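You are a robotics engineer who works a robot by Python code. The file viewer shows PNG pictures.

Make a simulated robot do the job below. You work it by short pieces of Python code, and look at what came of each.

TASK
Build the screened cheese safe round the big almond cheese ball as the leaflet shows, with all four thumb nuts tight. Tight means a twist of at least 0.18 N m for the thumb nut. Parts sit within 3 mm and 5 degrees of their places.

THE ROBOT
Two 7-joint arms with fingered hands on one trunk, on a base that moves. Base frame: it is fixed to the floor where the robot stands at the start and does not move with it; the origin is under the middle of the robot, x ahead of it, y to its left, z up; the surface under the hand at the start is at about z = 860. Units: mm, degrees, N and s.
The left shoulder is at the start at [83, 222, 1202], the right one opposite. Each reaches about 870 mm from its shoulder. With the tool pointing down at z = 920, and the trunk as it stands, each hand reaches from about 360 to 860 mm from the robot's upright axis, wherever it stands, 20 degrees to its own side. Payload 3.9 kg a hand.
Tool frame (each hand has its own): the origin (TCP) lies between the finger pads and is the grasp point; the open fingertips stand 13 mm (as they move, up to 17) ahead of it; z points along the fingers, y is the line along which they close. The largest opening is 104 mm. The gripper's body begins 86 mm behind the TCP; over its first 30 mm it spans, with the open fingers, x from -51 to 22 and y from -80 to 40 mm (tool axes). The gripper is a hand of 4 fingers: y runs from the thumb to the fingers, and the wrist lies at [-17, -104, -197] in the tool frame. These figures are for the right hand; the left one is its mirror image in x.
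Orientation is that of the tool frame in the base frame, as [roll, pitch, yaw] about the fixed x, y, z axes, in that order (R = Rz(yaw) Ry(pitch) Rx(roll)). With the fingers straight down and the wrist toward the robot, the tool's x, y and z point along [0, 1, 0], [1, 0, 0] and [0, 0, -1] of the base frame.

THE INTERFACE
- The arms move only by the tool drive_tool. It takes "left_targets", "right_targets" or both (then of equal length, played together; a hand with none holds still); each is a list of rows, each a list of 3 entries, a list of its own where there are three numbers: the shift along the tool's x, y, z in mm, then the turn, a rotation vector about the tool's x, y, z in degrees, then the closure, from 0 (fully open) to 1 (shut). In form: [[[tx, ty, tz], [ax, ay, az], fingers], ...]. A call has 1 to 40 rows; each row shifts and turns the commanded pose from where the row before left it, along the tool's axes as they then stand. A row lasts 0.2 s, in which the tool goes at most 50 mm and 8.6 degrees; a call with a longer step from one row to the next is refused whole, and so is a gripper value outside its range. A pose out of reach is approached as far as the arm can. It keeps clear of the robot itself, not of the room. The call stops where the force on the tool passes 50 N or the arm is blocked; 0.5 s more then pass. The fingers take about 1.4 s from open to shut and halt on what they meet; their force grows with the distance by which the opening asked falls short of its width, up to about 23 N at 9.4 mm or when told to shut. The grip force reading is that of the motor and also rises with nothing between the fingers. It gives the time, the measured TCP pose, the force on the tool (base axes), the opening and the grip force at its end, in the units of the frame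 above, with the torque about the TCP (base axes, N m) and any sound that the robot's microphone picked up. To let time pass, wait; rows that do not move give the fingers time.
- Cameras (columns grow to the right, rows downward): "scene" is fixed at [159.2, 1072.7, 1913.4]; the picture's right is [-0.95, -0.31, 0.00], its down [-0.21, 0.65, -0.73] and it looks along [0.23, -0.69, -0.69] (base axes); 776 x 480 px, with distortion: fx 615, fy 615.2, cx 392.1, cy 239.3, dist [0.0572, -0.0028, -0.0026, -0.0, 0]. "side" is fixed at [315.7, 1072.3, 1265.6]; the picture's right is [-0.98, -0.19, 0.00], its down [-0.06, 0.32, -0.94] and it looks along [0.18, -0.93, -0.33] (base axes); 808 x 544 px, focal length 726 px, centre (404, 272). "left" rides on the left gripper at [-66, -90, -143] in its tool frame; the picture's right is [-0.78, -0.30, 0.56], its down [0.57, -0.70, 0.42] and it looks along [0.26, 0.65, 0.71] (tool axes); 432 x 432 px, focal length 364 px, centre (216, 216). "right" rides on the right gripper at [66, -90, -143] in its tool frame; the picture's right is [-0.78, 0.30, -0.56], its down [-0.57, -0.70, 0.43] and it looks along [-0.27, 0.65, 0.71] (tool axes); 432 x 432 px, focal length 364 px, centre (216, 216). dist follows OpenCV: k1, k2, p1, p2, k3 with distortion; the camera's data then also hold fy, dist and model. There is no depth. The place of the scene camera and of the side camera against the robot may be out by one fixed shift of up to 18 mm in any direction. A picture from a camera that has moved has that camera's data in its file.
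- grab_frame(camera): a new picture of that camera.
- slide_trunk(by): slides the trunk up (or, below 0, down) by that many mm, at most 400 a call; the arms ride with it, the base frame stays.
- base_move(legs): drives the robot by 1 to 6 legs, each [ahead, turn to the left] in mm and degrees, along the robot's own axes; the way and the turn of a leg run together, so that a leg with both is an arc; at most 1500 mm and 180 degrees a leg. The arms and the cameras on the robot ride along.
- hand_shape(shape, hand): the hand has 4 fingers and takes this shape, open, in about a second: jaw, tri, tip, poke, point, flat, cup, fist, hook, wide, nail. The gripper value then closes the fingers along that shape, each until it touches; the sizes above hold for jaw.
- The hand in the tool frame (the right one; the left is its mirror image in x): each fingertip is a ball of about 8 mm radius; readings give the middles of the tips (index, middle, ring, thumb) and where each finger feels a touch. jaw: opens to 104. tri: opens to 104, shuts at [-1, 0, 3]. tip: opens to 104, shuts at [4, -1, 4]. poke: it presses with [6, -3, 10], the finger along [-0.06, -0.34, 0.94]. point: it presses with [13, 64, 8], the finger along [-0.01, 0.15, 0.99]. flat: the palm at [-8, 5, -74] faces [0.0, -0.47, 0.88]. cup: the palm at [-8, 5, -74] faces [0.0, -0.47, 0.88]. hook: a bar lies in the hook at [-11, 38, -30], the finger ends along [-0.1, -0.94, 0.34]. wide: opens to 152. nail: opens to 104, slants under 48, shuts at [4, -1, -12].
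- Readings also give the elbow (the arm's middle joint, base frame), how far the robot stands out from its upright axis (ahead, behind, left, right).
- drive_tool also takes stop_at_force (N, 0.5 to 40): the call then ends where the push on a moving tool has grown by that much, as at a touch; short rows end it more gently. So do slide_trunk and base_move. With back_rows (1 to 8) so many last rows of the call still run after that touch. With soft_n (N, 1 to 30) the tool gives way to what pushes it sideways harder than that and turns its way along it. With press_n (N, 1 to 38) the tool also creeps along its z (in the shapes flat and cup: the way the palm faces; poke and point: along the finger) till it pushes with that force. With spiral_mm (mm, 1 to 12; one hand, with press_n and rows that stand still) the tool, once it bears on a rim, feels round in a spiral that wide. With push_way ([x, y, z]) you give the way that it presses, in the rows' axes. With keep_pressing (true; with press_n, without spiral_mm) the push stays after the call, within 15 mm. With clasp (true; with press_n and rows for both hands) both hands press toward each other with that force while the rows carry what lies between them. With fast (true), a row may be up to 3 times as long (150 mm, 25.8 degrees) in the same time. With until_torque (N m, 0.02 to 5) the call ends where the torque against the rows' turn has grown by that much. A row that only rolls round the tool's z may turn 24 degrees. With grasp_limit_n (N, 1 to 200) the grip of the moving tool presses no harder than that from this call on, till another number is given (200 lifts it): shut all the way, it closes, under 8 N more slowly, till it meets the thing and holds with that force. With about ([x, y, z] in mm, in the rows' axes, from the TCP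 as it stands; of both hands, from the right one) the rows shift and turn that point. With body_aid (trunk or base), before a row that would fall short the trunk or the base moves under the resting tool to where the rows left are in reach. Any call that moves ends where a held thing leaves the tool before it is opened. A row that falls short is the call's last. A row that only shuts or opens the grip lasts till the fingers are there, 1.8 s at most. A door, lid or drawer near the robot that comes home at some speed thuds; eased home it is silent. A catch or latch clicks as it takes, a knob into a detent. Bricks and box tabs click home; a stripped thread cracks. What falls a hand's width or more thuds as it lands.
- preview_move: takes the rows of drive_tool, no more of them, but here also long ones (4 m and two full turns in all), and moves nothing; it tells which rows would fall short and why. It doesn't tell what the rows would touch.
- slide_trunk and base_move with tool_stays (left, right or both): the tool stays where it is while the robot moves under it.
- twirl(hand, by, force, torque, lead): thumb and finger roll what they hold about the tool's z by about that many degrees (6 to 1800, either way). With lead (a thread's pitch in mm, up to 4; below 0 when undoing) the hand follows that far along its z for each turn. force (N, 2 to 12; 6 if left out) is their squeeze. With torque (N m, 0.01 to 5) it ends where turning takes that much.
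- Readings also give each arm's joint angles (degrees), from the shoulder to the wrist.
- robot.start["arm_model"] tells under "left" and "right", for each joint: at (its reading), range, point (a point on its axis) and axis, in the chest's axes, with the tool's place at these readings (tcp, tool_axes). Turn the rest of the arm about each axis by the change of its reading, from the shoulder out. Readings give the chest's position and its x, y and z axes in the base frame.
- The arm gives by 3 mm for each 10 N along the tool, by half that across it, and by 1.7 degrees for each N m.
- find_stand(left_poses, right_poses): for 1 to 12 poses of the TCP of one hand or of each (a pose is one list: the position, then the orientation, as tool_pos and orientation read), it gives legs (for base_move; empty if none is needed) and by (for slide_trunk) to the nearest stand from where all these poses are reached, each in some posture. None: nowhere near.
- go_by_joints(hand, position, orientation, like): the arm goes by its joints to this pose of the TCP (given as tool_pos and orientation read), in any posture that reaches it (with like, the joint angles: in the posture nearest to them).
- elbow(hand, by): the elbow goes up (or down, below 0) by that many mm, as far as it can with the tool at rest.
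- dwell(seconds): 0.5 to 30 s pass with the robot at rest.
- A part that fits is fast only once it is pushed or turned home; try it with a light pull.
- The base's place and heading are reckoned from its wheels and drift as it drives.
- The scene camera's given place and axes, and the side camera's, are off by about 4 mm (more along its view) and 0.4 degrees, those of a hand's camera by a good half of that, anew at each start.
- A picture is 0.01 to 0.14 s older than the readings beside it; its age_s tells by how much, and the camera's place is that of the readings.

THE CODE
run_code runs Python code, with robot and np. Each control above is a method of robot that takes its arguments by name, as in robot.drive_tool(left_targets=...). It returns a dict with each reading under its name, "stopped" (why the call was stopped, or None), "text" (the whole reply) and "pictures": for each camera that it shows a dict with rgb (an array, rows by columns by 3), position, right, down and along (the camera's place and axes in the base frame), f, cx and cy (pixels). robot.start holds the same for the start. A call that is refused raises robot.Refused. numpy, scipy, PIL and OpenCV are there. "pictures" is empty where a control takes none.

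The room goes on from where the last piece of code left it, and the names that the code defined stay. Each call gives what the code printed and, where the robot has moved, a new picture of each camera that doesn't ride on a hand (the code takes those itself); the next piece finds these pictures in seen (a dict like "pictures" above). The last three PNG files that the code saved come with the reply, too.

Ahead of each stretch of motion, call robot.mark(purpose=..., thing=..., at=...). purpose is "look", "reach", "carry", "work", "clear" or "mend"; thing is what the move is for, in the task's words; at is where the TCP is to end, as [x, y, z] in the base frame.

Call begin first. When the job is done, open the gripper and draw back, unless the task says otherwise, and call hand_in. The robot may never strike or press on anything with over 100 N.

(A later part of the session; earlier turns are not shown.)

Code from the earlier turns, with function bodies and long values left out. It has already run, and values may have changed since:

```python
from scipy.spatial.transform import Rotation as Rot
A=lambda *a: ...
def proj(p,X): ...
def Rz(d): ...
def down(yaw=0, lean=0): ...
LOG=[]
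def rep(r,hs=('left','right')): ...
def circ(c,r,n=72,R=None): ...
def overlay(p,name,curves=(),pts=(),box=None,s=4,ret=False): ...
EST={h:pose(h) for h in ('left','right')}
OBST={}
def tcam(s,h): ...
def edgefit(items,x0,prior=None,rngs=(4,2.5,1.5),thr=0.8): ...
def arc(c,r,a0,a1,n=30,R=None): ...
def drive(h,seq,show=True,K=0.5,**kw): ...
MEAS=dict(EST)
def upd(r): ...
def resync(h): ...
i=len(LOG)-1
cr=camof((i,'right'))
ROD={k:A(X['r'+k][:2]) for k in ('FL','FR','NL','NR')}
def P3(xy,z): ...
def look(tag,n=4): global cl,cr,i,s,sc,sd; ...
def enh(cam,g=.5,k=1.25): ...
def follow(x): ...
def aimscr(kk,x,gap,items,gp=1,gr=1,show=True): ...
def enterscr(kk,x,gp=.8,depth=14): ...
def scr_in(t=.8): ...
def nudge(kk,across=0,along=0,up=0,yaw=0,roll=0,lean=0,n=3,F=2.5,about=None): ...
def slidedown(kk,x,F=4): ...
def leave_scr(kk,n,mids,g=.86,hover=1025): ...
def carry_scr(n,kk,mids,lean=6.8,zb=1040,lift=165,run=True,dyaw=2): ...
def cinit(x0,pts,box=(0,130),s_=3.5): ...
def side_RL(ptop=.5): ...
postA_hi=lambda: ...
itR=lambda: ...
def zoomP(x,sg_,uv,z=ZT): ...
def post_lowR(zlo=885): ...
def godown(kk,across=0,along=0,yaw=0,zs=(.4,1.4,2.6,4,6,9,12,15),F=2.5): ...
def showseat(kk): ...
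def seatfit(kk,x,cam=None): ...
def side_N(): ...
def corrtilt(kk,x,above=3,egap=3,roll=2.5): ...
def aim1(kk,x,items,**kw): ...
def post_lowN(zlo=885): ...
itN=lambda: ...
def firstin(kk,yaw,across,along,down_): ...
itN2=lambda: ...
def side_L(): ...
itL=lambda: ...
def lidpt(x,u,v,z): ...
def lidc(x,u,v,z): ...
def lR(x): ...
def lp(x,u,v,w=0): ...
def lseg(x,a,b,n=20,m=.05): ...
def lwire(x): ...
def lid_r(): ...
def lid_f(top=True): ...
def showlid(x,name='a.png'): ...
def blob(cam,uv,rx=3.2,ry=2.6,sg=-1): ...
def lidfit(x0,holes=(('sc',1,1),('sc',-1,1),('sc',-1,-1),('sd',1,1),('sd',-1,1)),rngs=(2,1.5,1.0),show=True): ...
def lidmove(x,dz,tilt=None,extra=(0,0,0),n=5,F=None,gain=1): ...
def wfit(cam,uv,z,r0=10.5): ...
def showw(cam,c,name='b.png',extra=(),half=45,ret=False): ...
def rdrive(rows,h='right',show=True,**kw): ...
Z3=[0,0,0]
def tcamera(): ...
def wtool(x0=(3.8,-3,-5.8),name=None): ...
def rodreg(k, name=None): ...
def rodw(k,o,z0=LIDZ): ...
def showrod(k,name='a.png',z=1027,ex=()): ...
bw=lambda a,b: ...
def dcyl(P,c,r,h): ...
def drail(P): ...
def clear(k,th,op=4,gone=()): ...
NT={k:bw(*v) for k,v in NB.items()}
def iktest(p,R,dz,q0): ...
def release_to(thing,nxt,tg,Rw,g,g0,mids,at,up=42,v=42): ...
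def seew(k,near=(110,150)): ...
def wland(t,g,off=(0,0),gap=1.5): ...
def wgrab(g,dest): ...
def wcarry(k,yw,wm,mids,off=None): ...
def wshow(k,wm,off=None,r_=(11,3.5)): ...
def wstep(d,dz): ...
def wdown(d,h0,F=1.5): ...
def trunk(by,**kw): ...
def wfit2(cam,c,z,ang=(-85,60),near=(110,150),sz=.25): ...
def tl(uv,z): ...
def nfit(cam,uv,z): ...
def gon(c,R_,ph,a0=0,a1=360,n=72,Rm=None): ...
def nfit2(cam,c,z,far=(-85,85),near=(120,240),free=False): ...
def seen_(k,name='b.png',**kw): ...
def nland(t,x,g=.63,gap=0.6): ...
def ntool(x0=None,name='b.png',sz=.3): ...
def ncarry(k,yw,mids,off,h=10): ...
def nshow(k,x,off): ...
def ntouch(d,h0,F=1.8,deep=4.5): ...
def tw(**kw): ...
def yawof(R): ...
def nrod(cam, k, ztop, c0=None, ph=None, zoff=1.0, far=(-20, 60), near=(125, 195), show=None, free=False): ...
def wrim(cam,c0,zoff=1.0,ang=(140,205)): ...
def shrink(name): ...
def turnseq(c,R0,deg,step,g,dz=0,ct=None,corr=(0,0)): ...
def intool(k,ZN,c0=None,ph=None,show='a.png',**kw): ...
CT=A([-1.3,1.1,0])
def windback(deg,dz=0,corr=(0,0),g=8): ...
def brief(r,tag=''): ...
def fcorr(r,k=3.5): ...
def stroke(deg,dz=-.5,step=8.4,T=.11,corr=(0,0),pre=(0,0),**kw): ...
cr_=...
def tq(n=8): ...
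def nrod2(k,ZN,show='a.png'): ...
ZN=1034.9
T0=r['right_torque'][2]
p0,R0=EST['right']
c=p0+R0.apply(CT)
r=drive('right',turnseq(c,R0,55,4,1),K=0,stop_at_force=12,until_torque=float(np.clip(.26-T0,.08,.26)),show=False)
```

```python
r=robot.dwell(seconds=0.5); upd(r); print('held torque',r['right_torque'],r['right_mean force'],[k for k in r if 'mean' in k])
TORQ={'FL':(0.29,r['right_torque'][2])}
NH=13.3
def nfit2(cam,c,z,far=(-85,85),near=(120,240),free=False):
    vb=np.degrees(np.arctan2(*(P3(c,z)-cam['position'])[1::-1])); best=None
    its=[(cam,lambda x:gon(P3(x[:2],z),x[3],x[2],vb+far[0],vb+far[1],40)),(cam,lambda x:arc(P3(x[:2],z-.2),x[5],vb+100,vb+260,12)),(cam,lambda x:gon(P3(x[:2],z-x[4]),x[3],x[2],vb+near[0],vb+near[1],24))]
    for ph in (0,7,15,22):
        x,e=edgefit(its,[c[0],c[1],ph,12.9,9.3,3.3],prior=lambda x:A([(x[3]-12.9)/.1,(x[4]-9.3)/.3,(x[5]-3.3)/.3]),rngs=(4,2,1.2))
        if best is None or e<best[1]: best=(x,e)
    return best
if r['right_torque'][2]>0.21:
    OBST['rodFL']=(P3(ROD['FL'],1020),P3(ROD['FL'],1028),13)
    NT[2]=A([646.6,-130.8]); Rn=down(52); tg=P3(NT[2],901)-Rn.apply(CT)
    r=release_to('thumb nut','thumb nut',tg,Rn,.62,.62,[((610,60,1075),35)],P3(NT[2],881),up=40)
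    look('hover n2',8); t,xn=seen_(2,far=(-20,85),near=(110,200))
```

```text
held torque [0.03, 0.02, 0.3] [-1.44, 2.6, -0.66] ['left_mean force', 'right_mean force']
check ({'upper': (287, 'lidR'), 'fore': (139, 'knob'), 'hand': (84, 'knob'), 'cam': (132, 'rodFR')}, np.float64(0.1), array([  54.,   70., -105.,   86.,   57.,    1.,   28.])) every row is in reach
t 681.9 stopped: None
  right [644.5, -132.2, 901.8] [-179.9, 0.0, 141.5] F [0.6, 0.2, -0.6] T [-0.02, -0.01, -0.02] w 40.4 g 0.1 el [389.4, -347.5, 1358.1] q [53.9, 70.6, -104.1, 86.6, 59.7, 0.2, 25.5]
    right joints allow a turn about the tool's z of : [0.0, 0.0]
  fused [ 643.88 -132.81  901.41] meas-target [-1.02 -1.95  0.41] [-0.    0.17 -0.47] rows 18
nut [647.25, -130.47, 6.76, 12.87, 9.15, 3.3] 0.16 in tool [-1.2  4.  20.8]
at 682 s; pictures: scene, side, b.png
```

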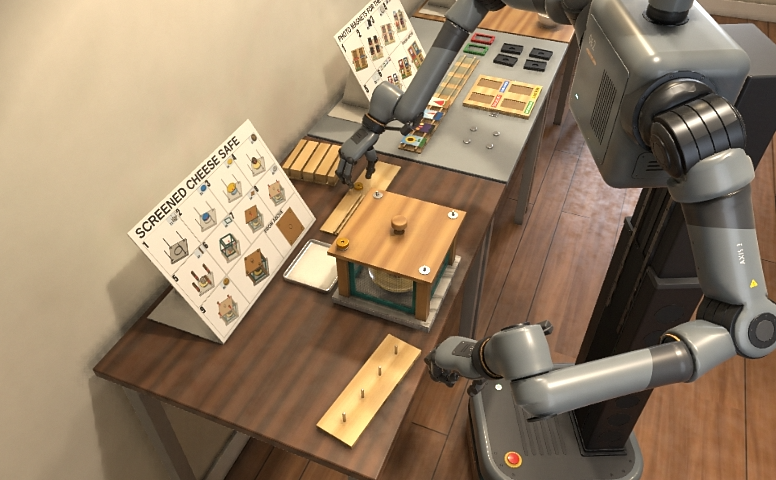

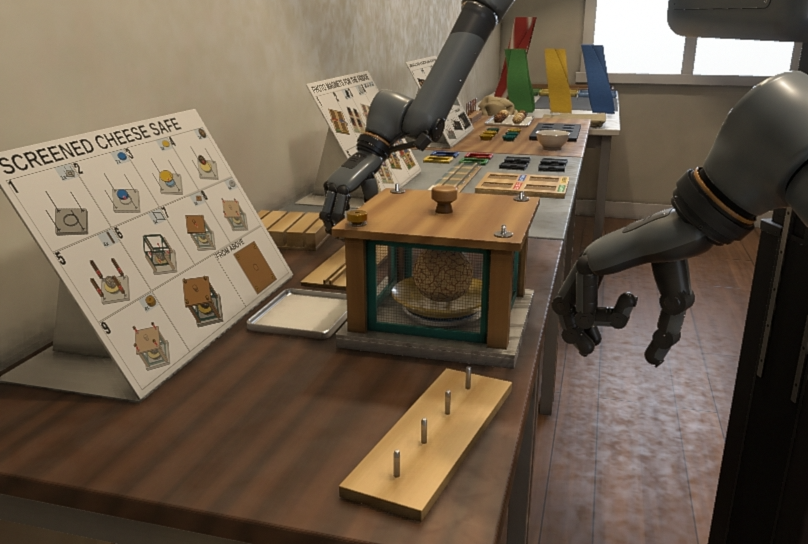

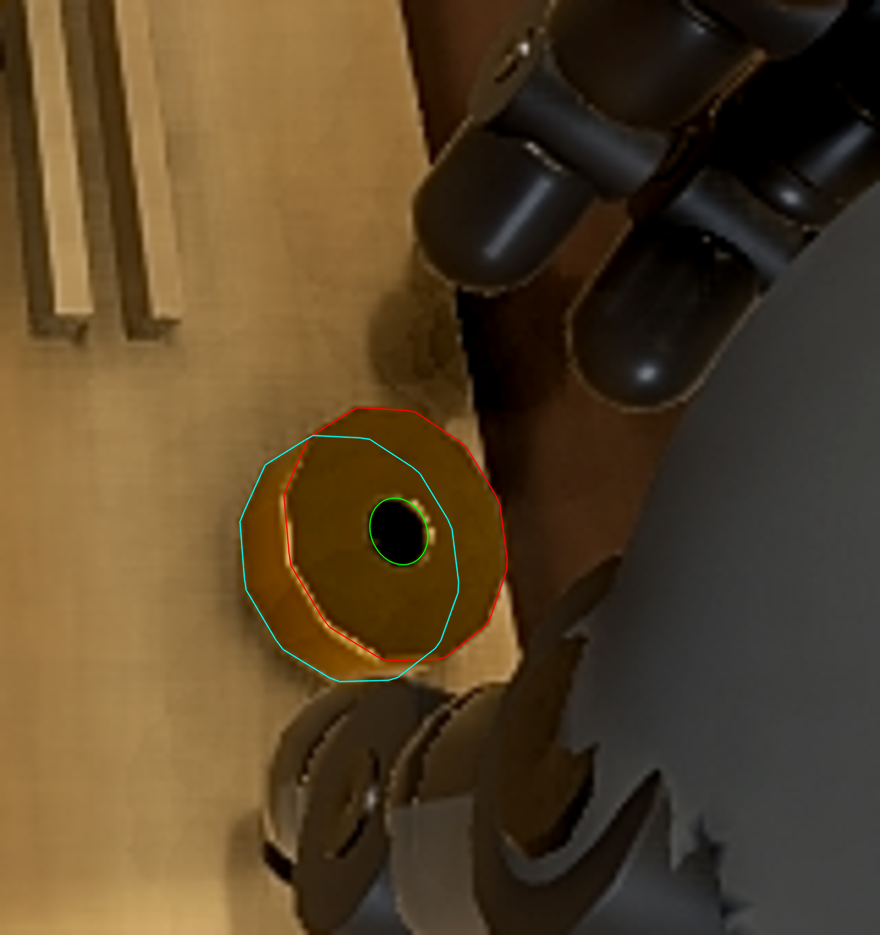

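```python
def elb(by):
    r=robot.elbow(hand='right',by=by); upd(r); resync('right'); rep(r,('right',)); return r
r=elb(-85); look('hover n2b',8); t,xn=seen_(2,far=(-20,85),near=(110,200))
def nland(t,x,g=.63,gap=1.0):
    p0,R0=EST['right']; yw=yawof(MEAS['right'][1]); dy=((x[2]+15)-yw+15)%30-15; print('turn',round(dy,1))
    c=p0+R0.apply([t[0],t[1],0]); H=t[2]-gap; seq=[]
    for f,z in ((.4,.1),(.8,.3),(1,.52),(1,.72),(1,.88),(1,.97),(1,1)):
        R=Rz(dy*f)*R0; m=(p0+R0.apply(CT))*(1-f)+c*f; seq.append((m-R.apply(CT)-A([0,0,H*z]),R,g))
    return drive('right',seq,K=0,stop_at_force=2.5)
CT=A([-1.2,1.3,0])
r=nland(t,xn); look('at n2',6); t,xn=seen_(2,far=(-10,40),near=(110,180))
```

```text
t 683.8 stopped: None
  right [644.4, -132.6, 902.2] [-179.9, 0.0, 141.5] F [-0.3, 0.0, -0.1] T [-0.02, 0.0, 0.0] w 40.4 g 0.1 el [329.3, -374.1, 1274.7] q [21.9, 64.6, -52.0, 87.7, 73.2, -25.5, -11.0]
nut [647.29, -130.54, 7.26, 12.87, 9.19, 3.26] 0.13 in tool [-1.2  4.3 21.2]
turn 0.7
t 685.4 stopped: None
  right [646.0, -130.6, 881.3] [-180.0, -0.2, 142.6] F [0.4, -0.7, 0.4] T [0.03, 0.01, 0.0] w 39.9 g 0.0 el [333.3, -365.2, 1264.2] q [22.9, 61.6, -53.1, 83.3, 76.4, -24.9, -16.3]
    right joints allow a turn about the tool's z of : [0.0, 0.0]
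  fused [ 645.07 -130.83  881.26] meas-target [-0.54 -0.   -0.35] [0.12 0.09 0.33] rows 7
nut [647.34, -130.54, 4.84, 12.89, 9.11, 3.33] 0.13 in tool [-1.6  1.6  0.7]
at 685 s; pictures: scene, side, b.png
```

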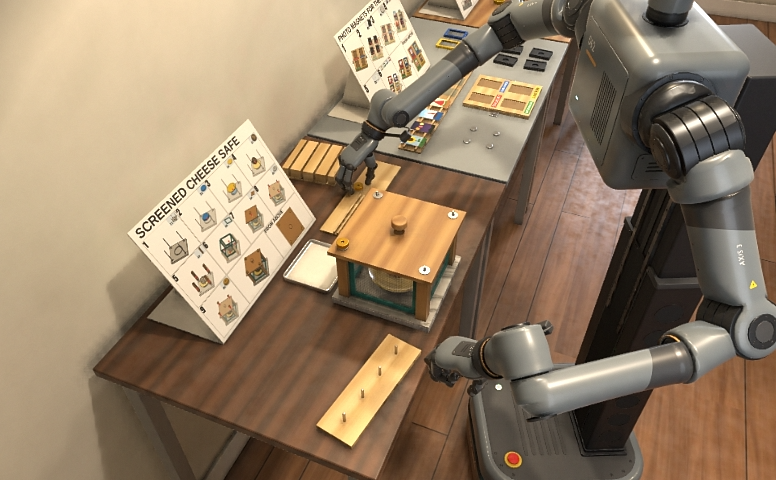

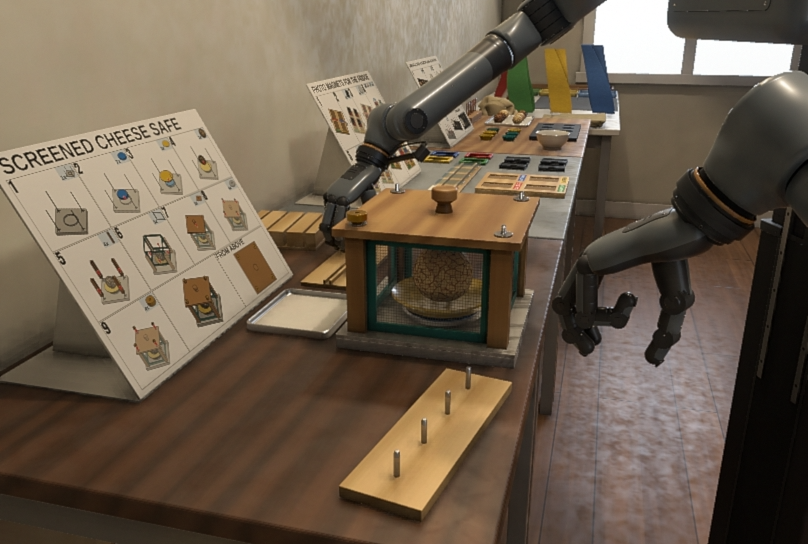

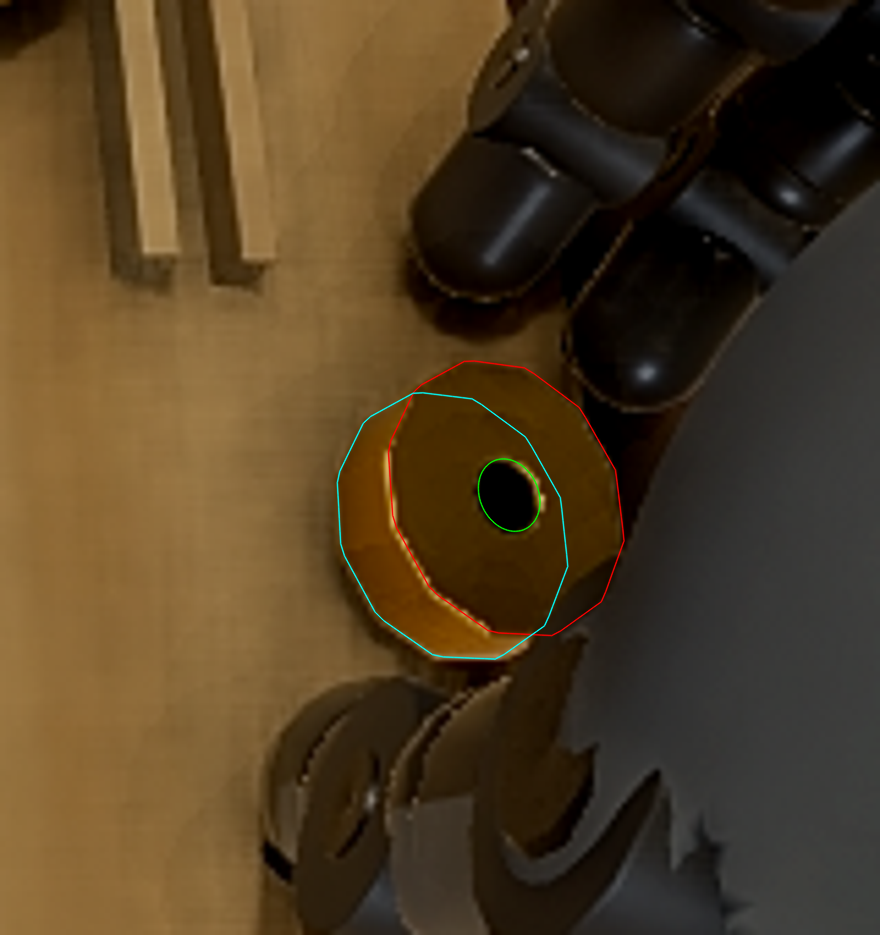

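```python
def ntool(x0=None,name=None,sz=.3):
    ct=tcam(LOG[i],'right'); Rr=lambda x:Rot.from_rotvec(np.radians([x[3],x[4],0])); dn=lambda x,h:x[:3]+Rr(x).apply([0,0,h])
    its=[(ct,lambda x:gon(x[:3],12.9,x[5],135,168,10,Rr(x))),(ct,lambda x:gon(x[:3],12.9,x[5],30,50,6,Rr(x))),(ct,lambda x:arc(dn(x,.2),3.3,-140,30,14,Rr(x))),(ct,lambda x:gon(dn(x,9.2),13,x[5],-32,22,16,Rr(x))),(ct,lambda x:gon(dn(x,0),12.8,x[5],-50,15,20,Rr(x))),(ct,lambda x:gon(x[:3],12.9,x[5],80,100,6,Rr(x)))]
    x0=A([-1.3,1.5,.6,0,0,0.]) if x0 is None else A(x0); best=None
    for dx,dy in ((0,0),(1,0),(-1,0),(0,1),(0,-1)):
      for ph in (8,15,22):
        y0=x0+A([dx,dy,0,0,0,0]); y0[5]=ph; x,e=edgefit(its,y0,prior=lambda x:A([(x[2]-x0[2])/sz,x[3]/2.5,x[4]/2.5]),rngs=(2.5,1.4,1))
        sc_=np.mean(np.concatenate([np.minimum(np.abs(((proj(ct,it_[1](x))-E[0])*E[1]).sum(1)),.8)+.5*np.exp(-E[2]/2) for it_,E in zip(its,edgefit.E)]))
        if best is None or sc_<best[1]: best=(x,sc_,edgefit.sd)
    x,e,sd_=best; print('nut in tool',x.round(2).tolist(),round(e,2))
    if name: overlay(enh(ct,.6,1.35),name,[gon(x[:3],13,x[5],Rm=Rr(x)),circ(x[:3],3.25,R=Rr(x)),gon(dn(x,9.3),13,x[5],Rm=Rr(x))],box=(160,245,250,335),s=8)
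    ntool.bot=dn(x,NH); return x
def ngrab(dest):
    r=rdrive([[Z3,Z3,.7],[Z3,Z3,1],[Z3,Z3,1]],grasp_limit_n=9,show=False); brief(r,'shut')
    if not 15<r['right_gripper_width']<24: return False
    robot.mark(purpose='carry',thing='thumb nut',at=P3(ROD[dest],1039).round().tolist())
    r=rdrive([[[0,0,-3],Z3,1],[[0,0,-7],Z3,1],[[0,0,-10],Z3,1]],show=False); brief(r,'lift'); look('lift nut',6)
    return 15<r['right_gripper_width']<24
offN=(2.0,0,1.0)
if ngrab('NL'):
    nt=ntool(name='c.png')
    r=ncarry('NL',172,[((625,-110,1030),68),((540,40,1100),105),((400,225,1100),160)],offN,h=8); nt=ntool(nt,'b.png'); nshow('NL',nt,offN)
```

```text
shut t 687.5 stop None yaw 52.6 z 881.9 F [-0.2, 0.0, 0.0] T [0.03, -0.01, -0.02] w 19.3 g 6.9 [[4.9, 13.4, 3.5], [-7.3, 11.6, 3.8], None, [1.3, -11.2, 2.8]] {}
lift t 688.5 stop None yaw 52.6 z 902.0 F [-0.4, 1.4, -0.7] T [-0.01, 0.01, 0.0] w 19.2 g 7.0 [[5.1, 13.4, 4.2], [-7.0, 11.5, 3.3], None, [1.2, -11.7, 2.8]] {}
nut in tool [-0.85, 2.65, 0.62, 1.57, 2.05, 18.0] 0.21
check ({'upper': (242, 'lidR'), 'fore': (156, 'knob'), 'hand': (101, 'rodNL'), 'cam': (112, 'knob')}, np.float64(0.1), array([ 63.,  19., -65.,  85., 101., -85., -80.])) every row is in reach
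t 694.0 stopped: None
  right [365.1, 247.4, 1051.6] [-179.7, 0.0, -98.3] F [-0.1, 0.8, -0.7] T [-0.01, -0.02, 0.03] w 18.6 g 9.3 el [409.6, -99.1, 1283.9] q [61.9, 18.4, -64.9, 84.3, 99.4, -84.9, -79.5]
    right_touch : [[4.9, 12.3, 4.2], [-8.2, 11.2, 2.6], None, [-0.3, -11.6, 3.3]]
    right joints allow a turn about the tool's z of : [180.0, -110.0]
  fused [ 364.34  246.75 1050.79] meas-target [ 1.69  1.28 -1.92] [-0.11 -0.32 -0.35] rows 26
nut in tool [-0.67, 2.65, 0.6, 2.33, -0.16, 20.09] 0.24
model bottom - rod tip [2.  1.6 6.1]
at 694 s; pictures: scene, side, c.png, b.png, a.png
```

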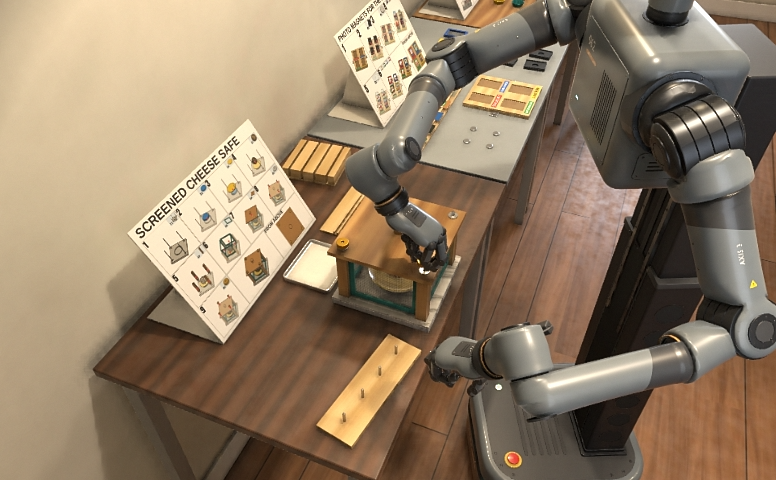

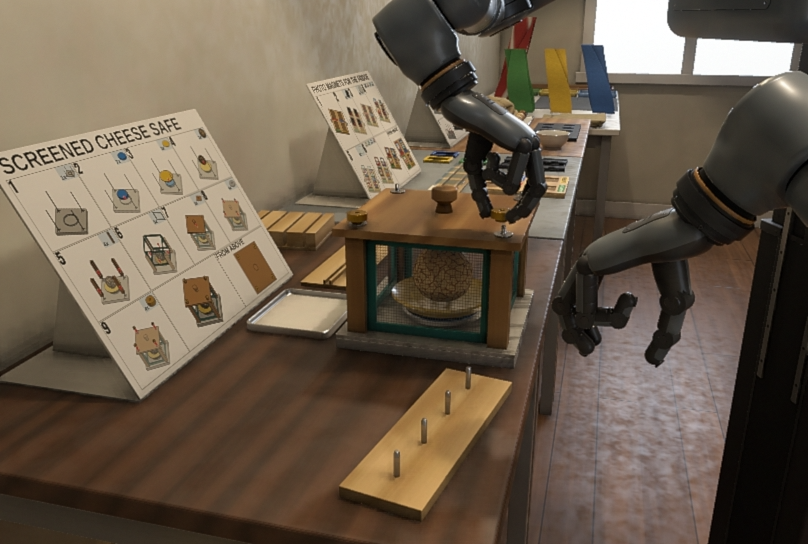

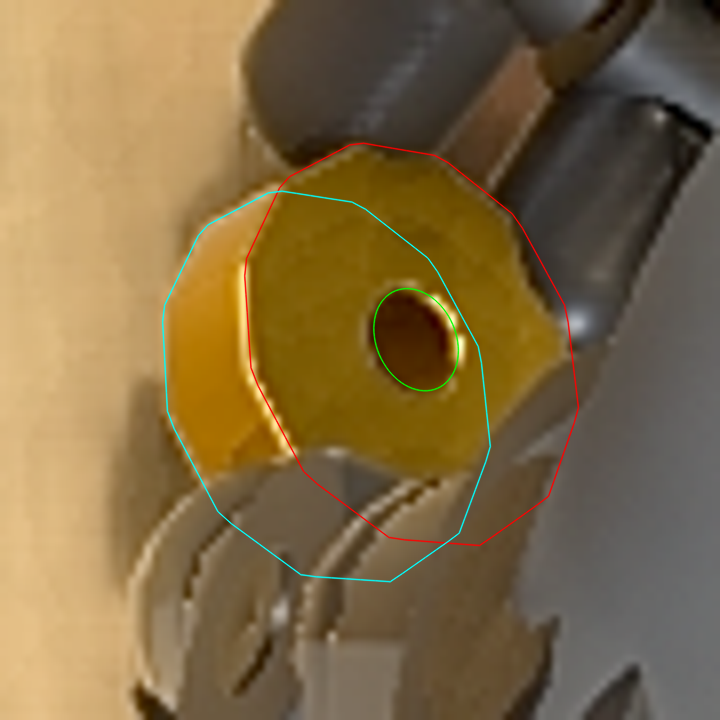

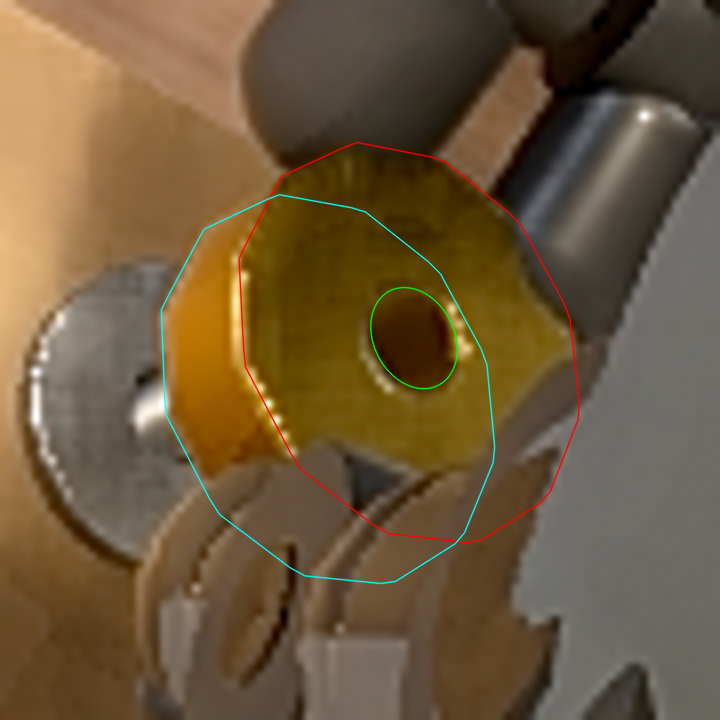

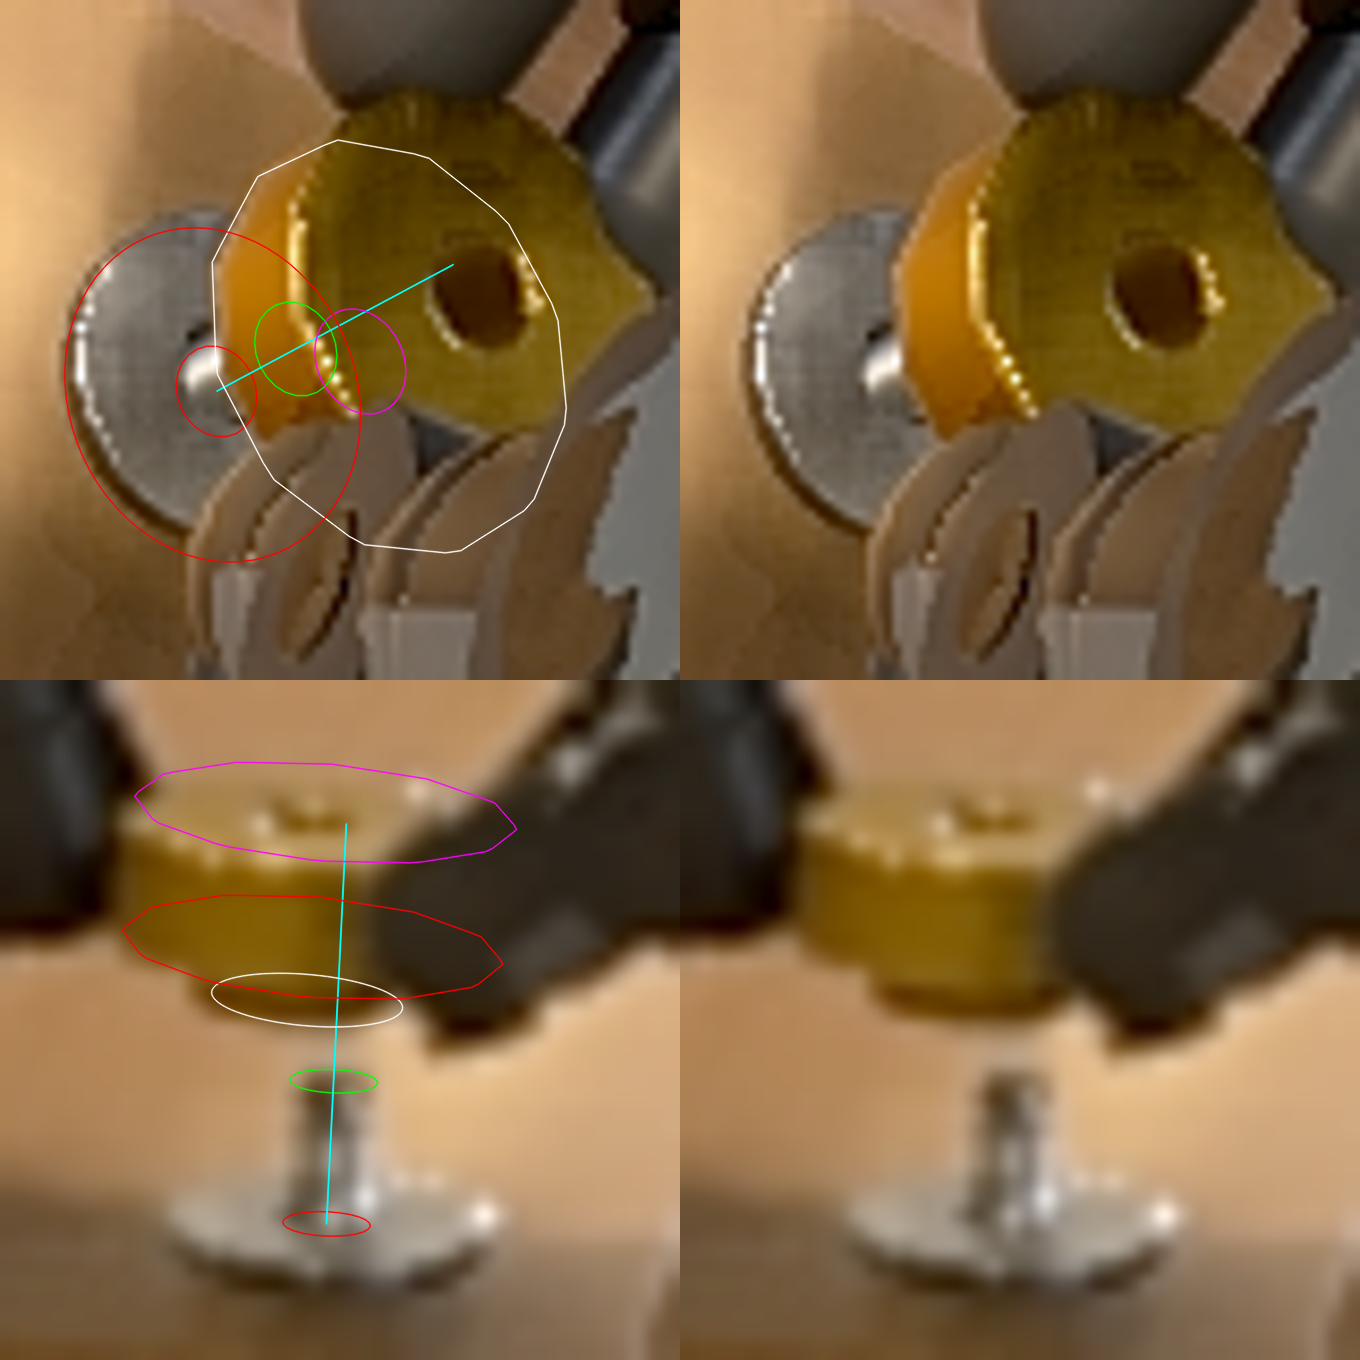

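```python
r=wstep(A([-2.8,-1.1]),3.0); look('n2 low',8); offN=(3.2,-0.4,1.0); nt=ntool(nt); nt[3:5]*=.5; nshow('NL',nt,offN)
```

```text
t 695.0 stopped: None
  right [361.1, 245.3, 1046.5] [-179.8, -0.1, -97.8] F [0.4, 0.3, -0.3] T [-0.03, -0.02, 0.0] w 18.6 g 9.3 el [411.8, -97.5, 1281.1] q [61.7, 18.3, -65.2, 84.5, 99.1, -84.9, -79.8]
    right_touch : [[5.5, 13.0, 4.3], [-8.0, 11.6, 2.4], None, [-0.9, -11.4, 3.1]]
    right joints allow a turn about the tool's z of : [180.0, -110.0]
  fused [ 361.19  244.87 1046.78] meas-target [ 1.34  0.5  -2.93] [-0.18 -0.25  0.16] rows 5
nut in tool [-0.65, 2.67, 0.59, 2.44, -0.15, 19.91] 0.23
model bottom - rod tip [-0.3 -0.8  2.1]
at 695 s; pictures: scene, side, a.png
```

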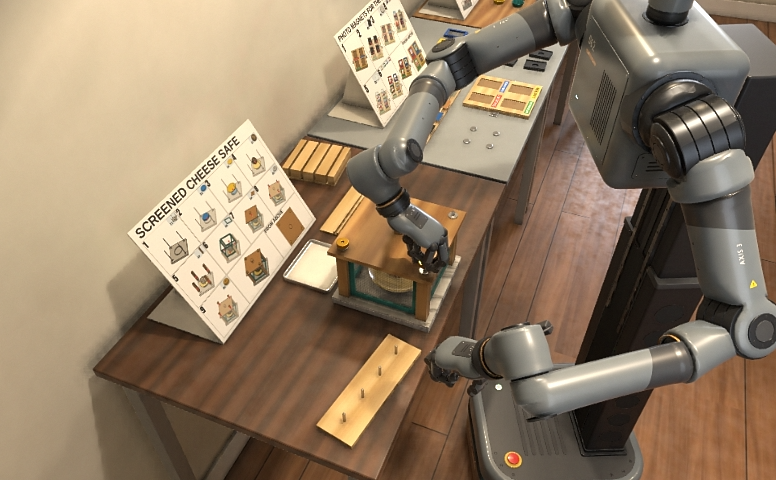

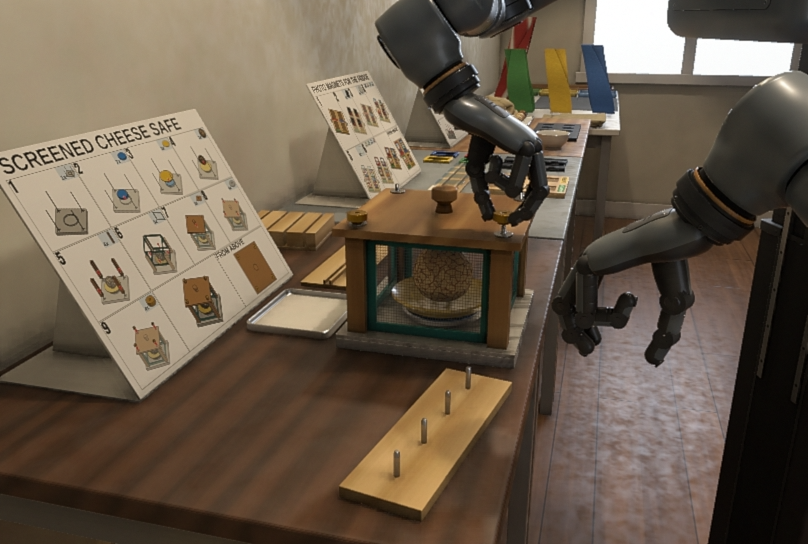

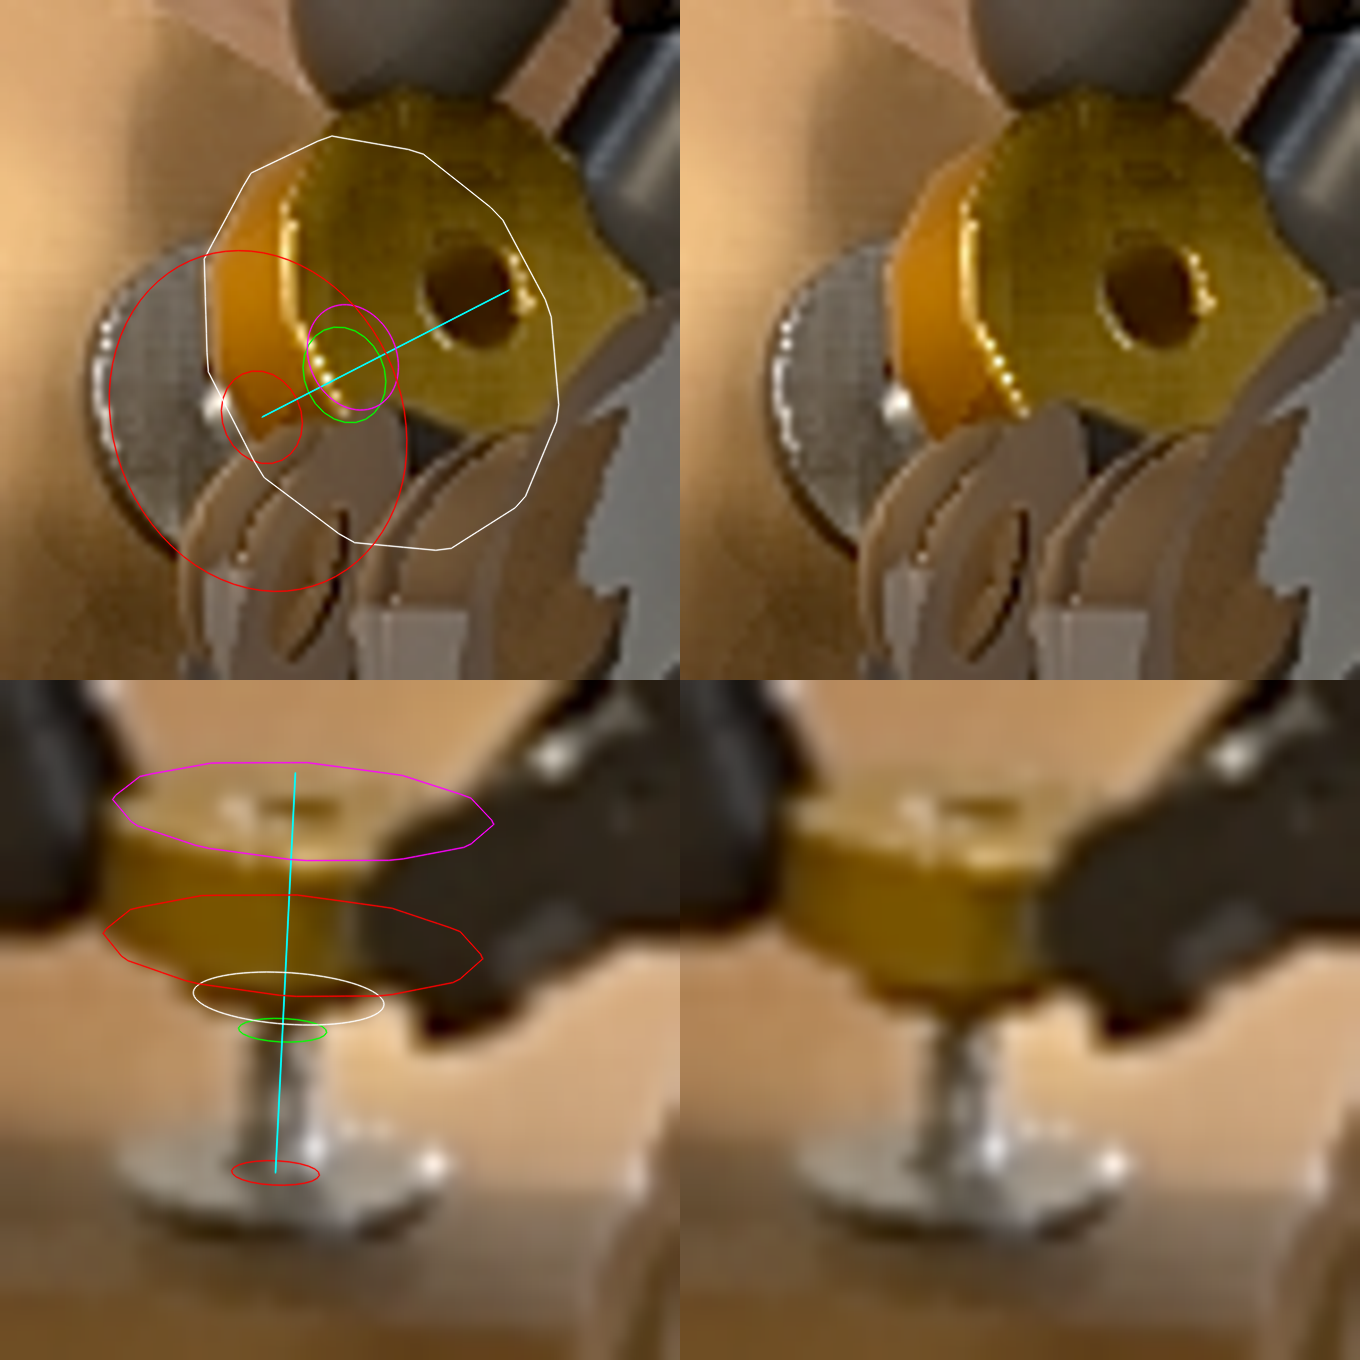

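```python
r=ntouch(A([-0.4,0.3]),2.1,F=2.2,deep=7.5); look('n2 touch',8); nt=ntool(nt); nshow('NL',nt,offN)
```

```text
t 697.8 stopped: stopped in row 11 (right hand): the force on the tool changed by as much as was asked; the commanded pose now lies on the row's line, as far along as the tool got
  right [361.6, 245.1, 1038.7] [-179.8, -0.1, -97.8] F [-1.6, -0.8, -2.0] T [0.03, -0.01, 0.01] w 16.1 g 6.2 el [407.7, -100.1, 1277.6] q [61.2, 17.9, -65.6, 83.8, 98.6, -84.5, -80.4]
    right_touch : [[4.8, 12.9, 3.2], [-6.7, 11.1, 4.5], None, [1.3, -11.0, 3.3]]
    right joints allow a turn about the tool's z of : [180.0, -110.0]
    stopped in row 11 (right hand) : the force on the tool changed by as much as was asked; the commanded pose now lies on the row's line, as far along as the tool got
  fused [ 361.49  244.69 1038.93] meas-target [ 2.04  0.01 -1.18] [-0.18 -0.28  0.14] rows 12
below tip 5.7444392921023795
nut in tool [-0.51, 1.43, 0.58, -0.14, 3.54, 17.98] 0.32
model bottom - rod tip [ 0.8 -2.  -5.7]
at 698 s; pictures: scene, side, a.png
```

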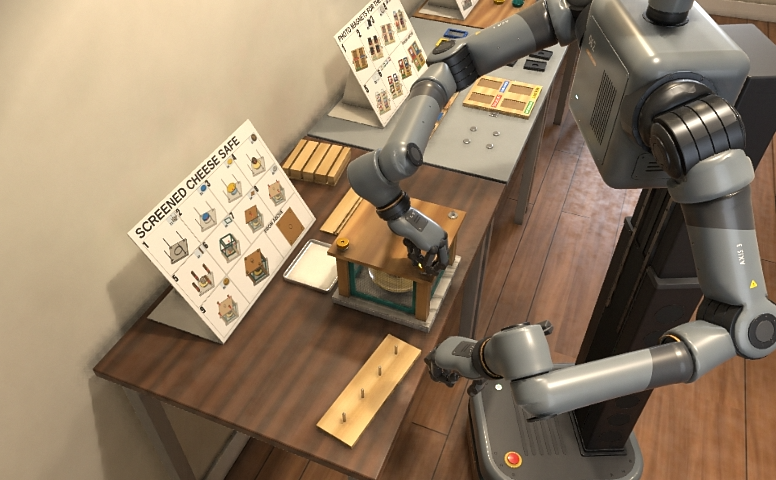

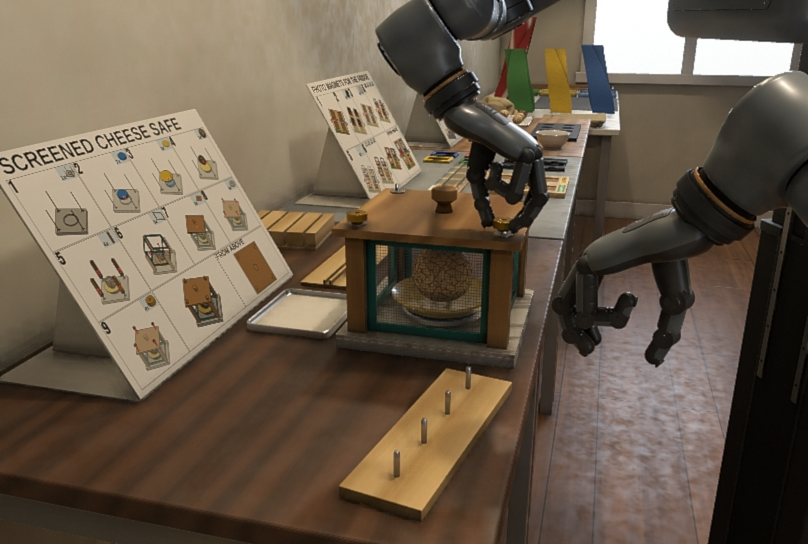

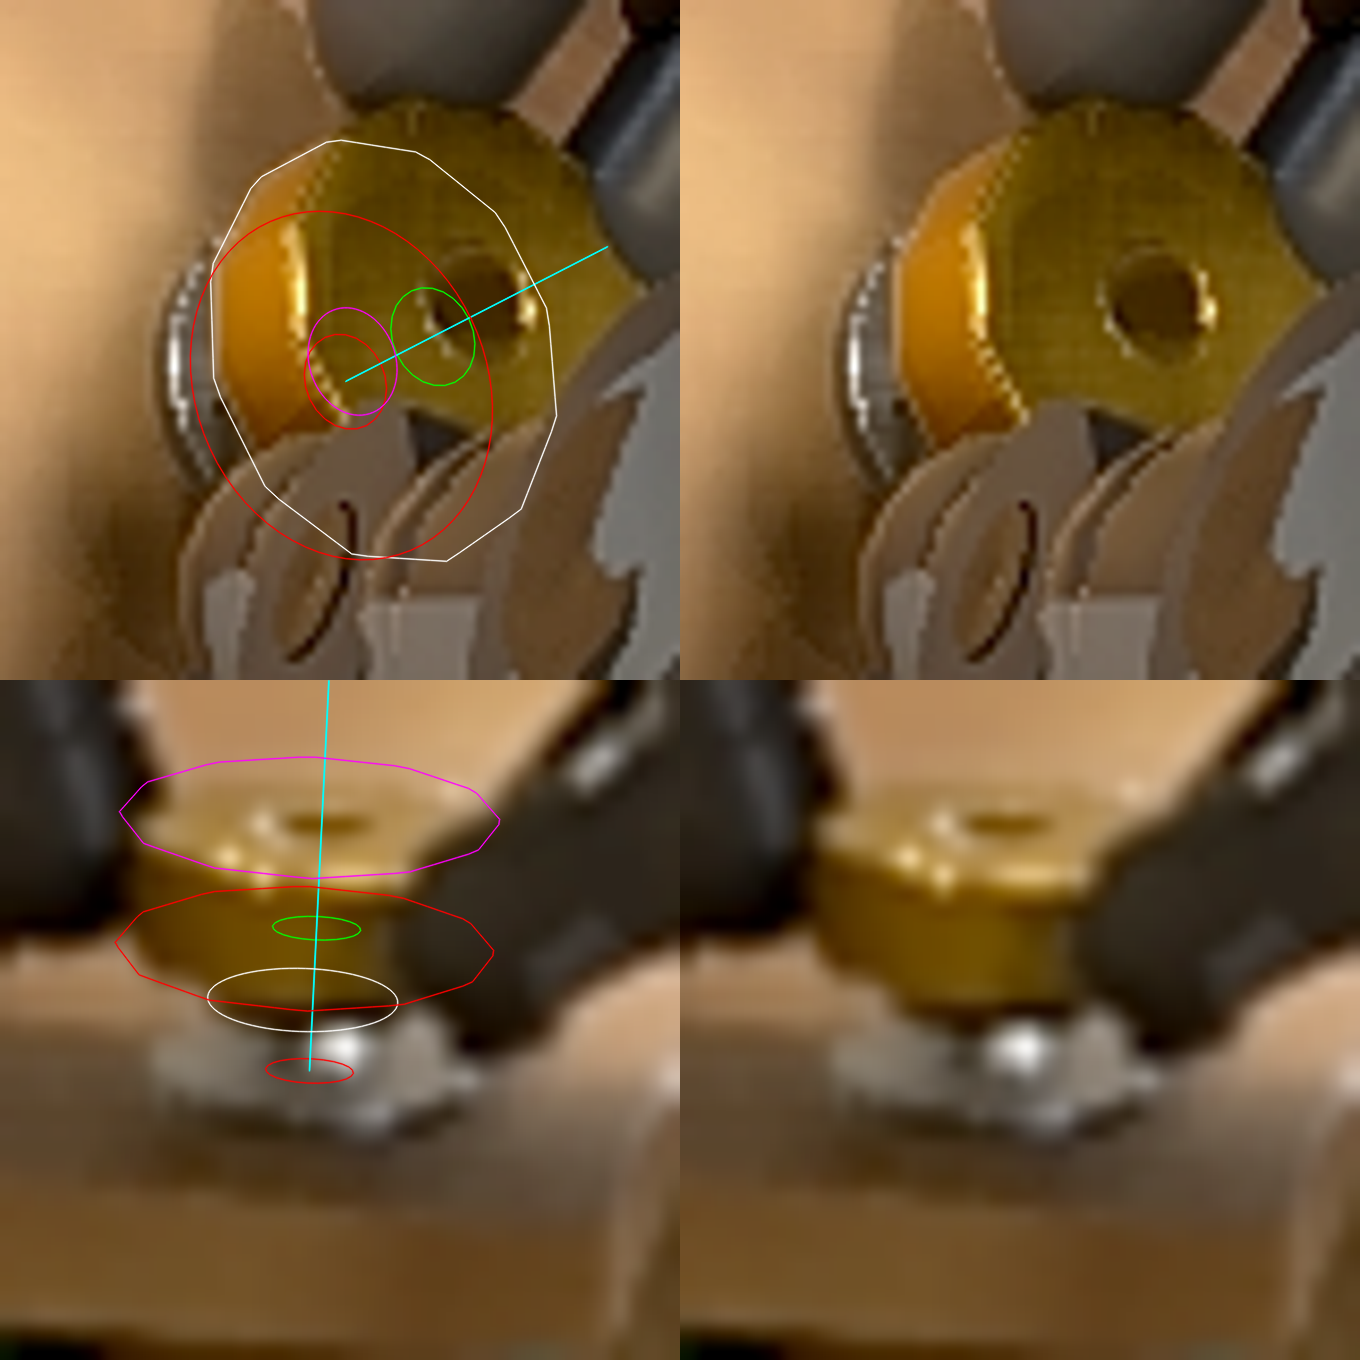

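```python
def rundown(k,Y0,Y1,nmax,first=False):
    global ZN,cr_,r
    for n in range(nmax):
        if not(first and n==0):
            zr=MEAS['right'][0][2]; dz=float(np.clip(max(ZN-1.3,1033.9)-zr,-1.5,.7)); ye=(yawof(EST['right'][1])+90)%360-90
            r=windback(Y0-ye,dz=dz,corr=cr_); brief(r,'grip')
            if r['stopped'] or not 15<r['right_gripper_width']<23 or np.linalg.norm(r['right_force'])>6: return 'grip?'
        y0=(yawof(EST['right'][1])+90)%360-90; kw=dict(step=12.5,fast=True) if ZN>1035.9 else {}
        r=stroke(y0-Y1,dz=-.5 if MEAS['right'][0][2]>1034.6 else 0,pre=fcorr(r),**kw); brief(r,'turn')
        ZN-=(y0-((yawof(MEAS['right'][1])+90)%360-90)-6)/360; cr_=fcorr(r)*.5; print('    ZN',round(ZN,2),'elbow',r['right_elbow'])
        if r['stopped']: return r['stopped']
robot.mark(purpose='work',thing='thumb nut',at=P3(ROD['NL'],1034).round().tolist())
ZN=1039.2; cr_=np.zeros(2)
print(rundown('NL',195,15,4,first=True)); look('NL mid',6); x=nrod2('NL',ZN,'a.png')
```

```text
turn t 701.1 stop None yaw 14.7 z 1040.3 F [1.4, -1.7, -3.6] T [0.05, -0.02, 0.02] w 16.4 g 9.6 [[6.5, 12.0, 3.9], [-8.6, 9.9, 3.6], None, [1.5, -12.0, 2.9]] {}
    ZN 1038.78 elbow [269.3, -133.3, 1139.3]
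grip t 706.6 stop None yaw -165.3 z 1039.4 F [-0.9, 0.1, 0.7] T [0.01, 0.0, 0.0] w 19.2 g 4.9 [[6.3, 12.0, 3.1], [-6.6, 11.0, 3.9], None, [0.7, -10.8, 3.0]] {}
turn t 710.4 stop None yaw 14.9 z 1039.1 F [2.2, -4.6, -0.1] T [-0.05, 0.02, 0.01] w 18.1 g 7.7 [[6.9, 11.3, 4.5], [-7.6, 9.3, 2.8], None, [0.7, -11.0, 2.8]] {}
    ZN 1038.3 elbow [281.4, -132.4, 1147.8]
grip t 716.1 stop None yaw -165.2 z 1039.6 F [-0.3, -0.1, 0.2] T [-0.02, 0.02, 0.0] w 16.9 g 5.8 [[5.6, 11.2, 5.0], [-7.8, 10.6, 4.3], None, [1.6, -12.1, 2.6]] {}
turn t 719.8 stop None yaw 14.5 z 1038.4 F [0.6, -4.1, 0.3] T [-0.02, 0.04, 0.04] w 16.5 g 7.7 [[6.9, 10.4, 4.9], [-7.5, 9.8, 2.7], None, [1.0, -12.8, 3.1]] {}
    ZN 1037.81 elbow [292.3, -134.5, 1151.2]
grip t 725.9 stop None yaw -165.4 z 1036.1 F [-2.7, -1.2, -0.9] T [0.0, 0.03, -0.02] w 20.1 g 6.3 [[7.6, 12.6, 4.4], [-8.4, 10.9, 3.8], None, None] {}
turn t 729.8 stop None yaw 14.6 z 1036.7 F [1.0, -3.4, -4.1] T [0.01, -0.01, 0.01] w 19.3 g 8.0 [[6.9, 11.3, 4.0], [-8.2, 11.4, 3.7], None, [-1.5, -12.1, 1.6]] {}
    ZN 1037.33 elbow [299.6, -133.7, 1156.2]
None
  nut [360.5, 246.66, 14.89] 0.34 in tool [-1.   2.3  0.4] yaw 14.6
at 730 s; pictures: scene, side, a.png
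```

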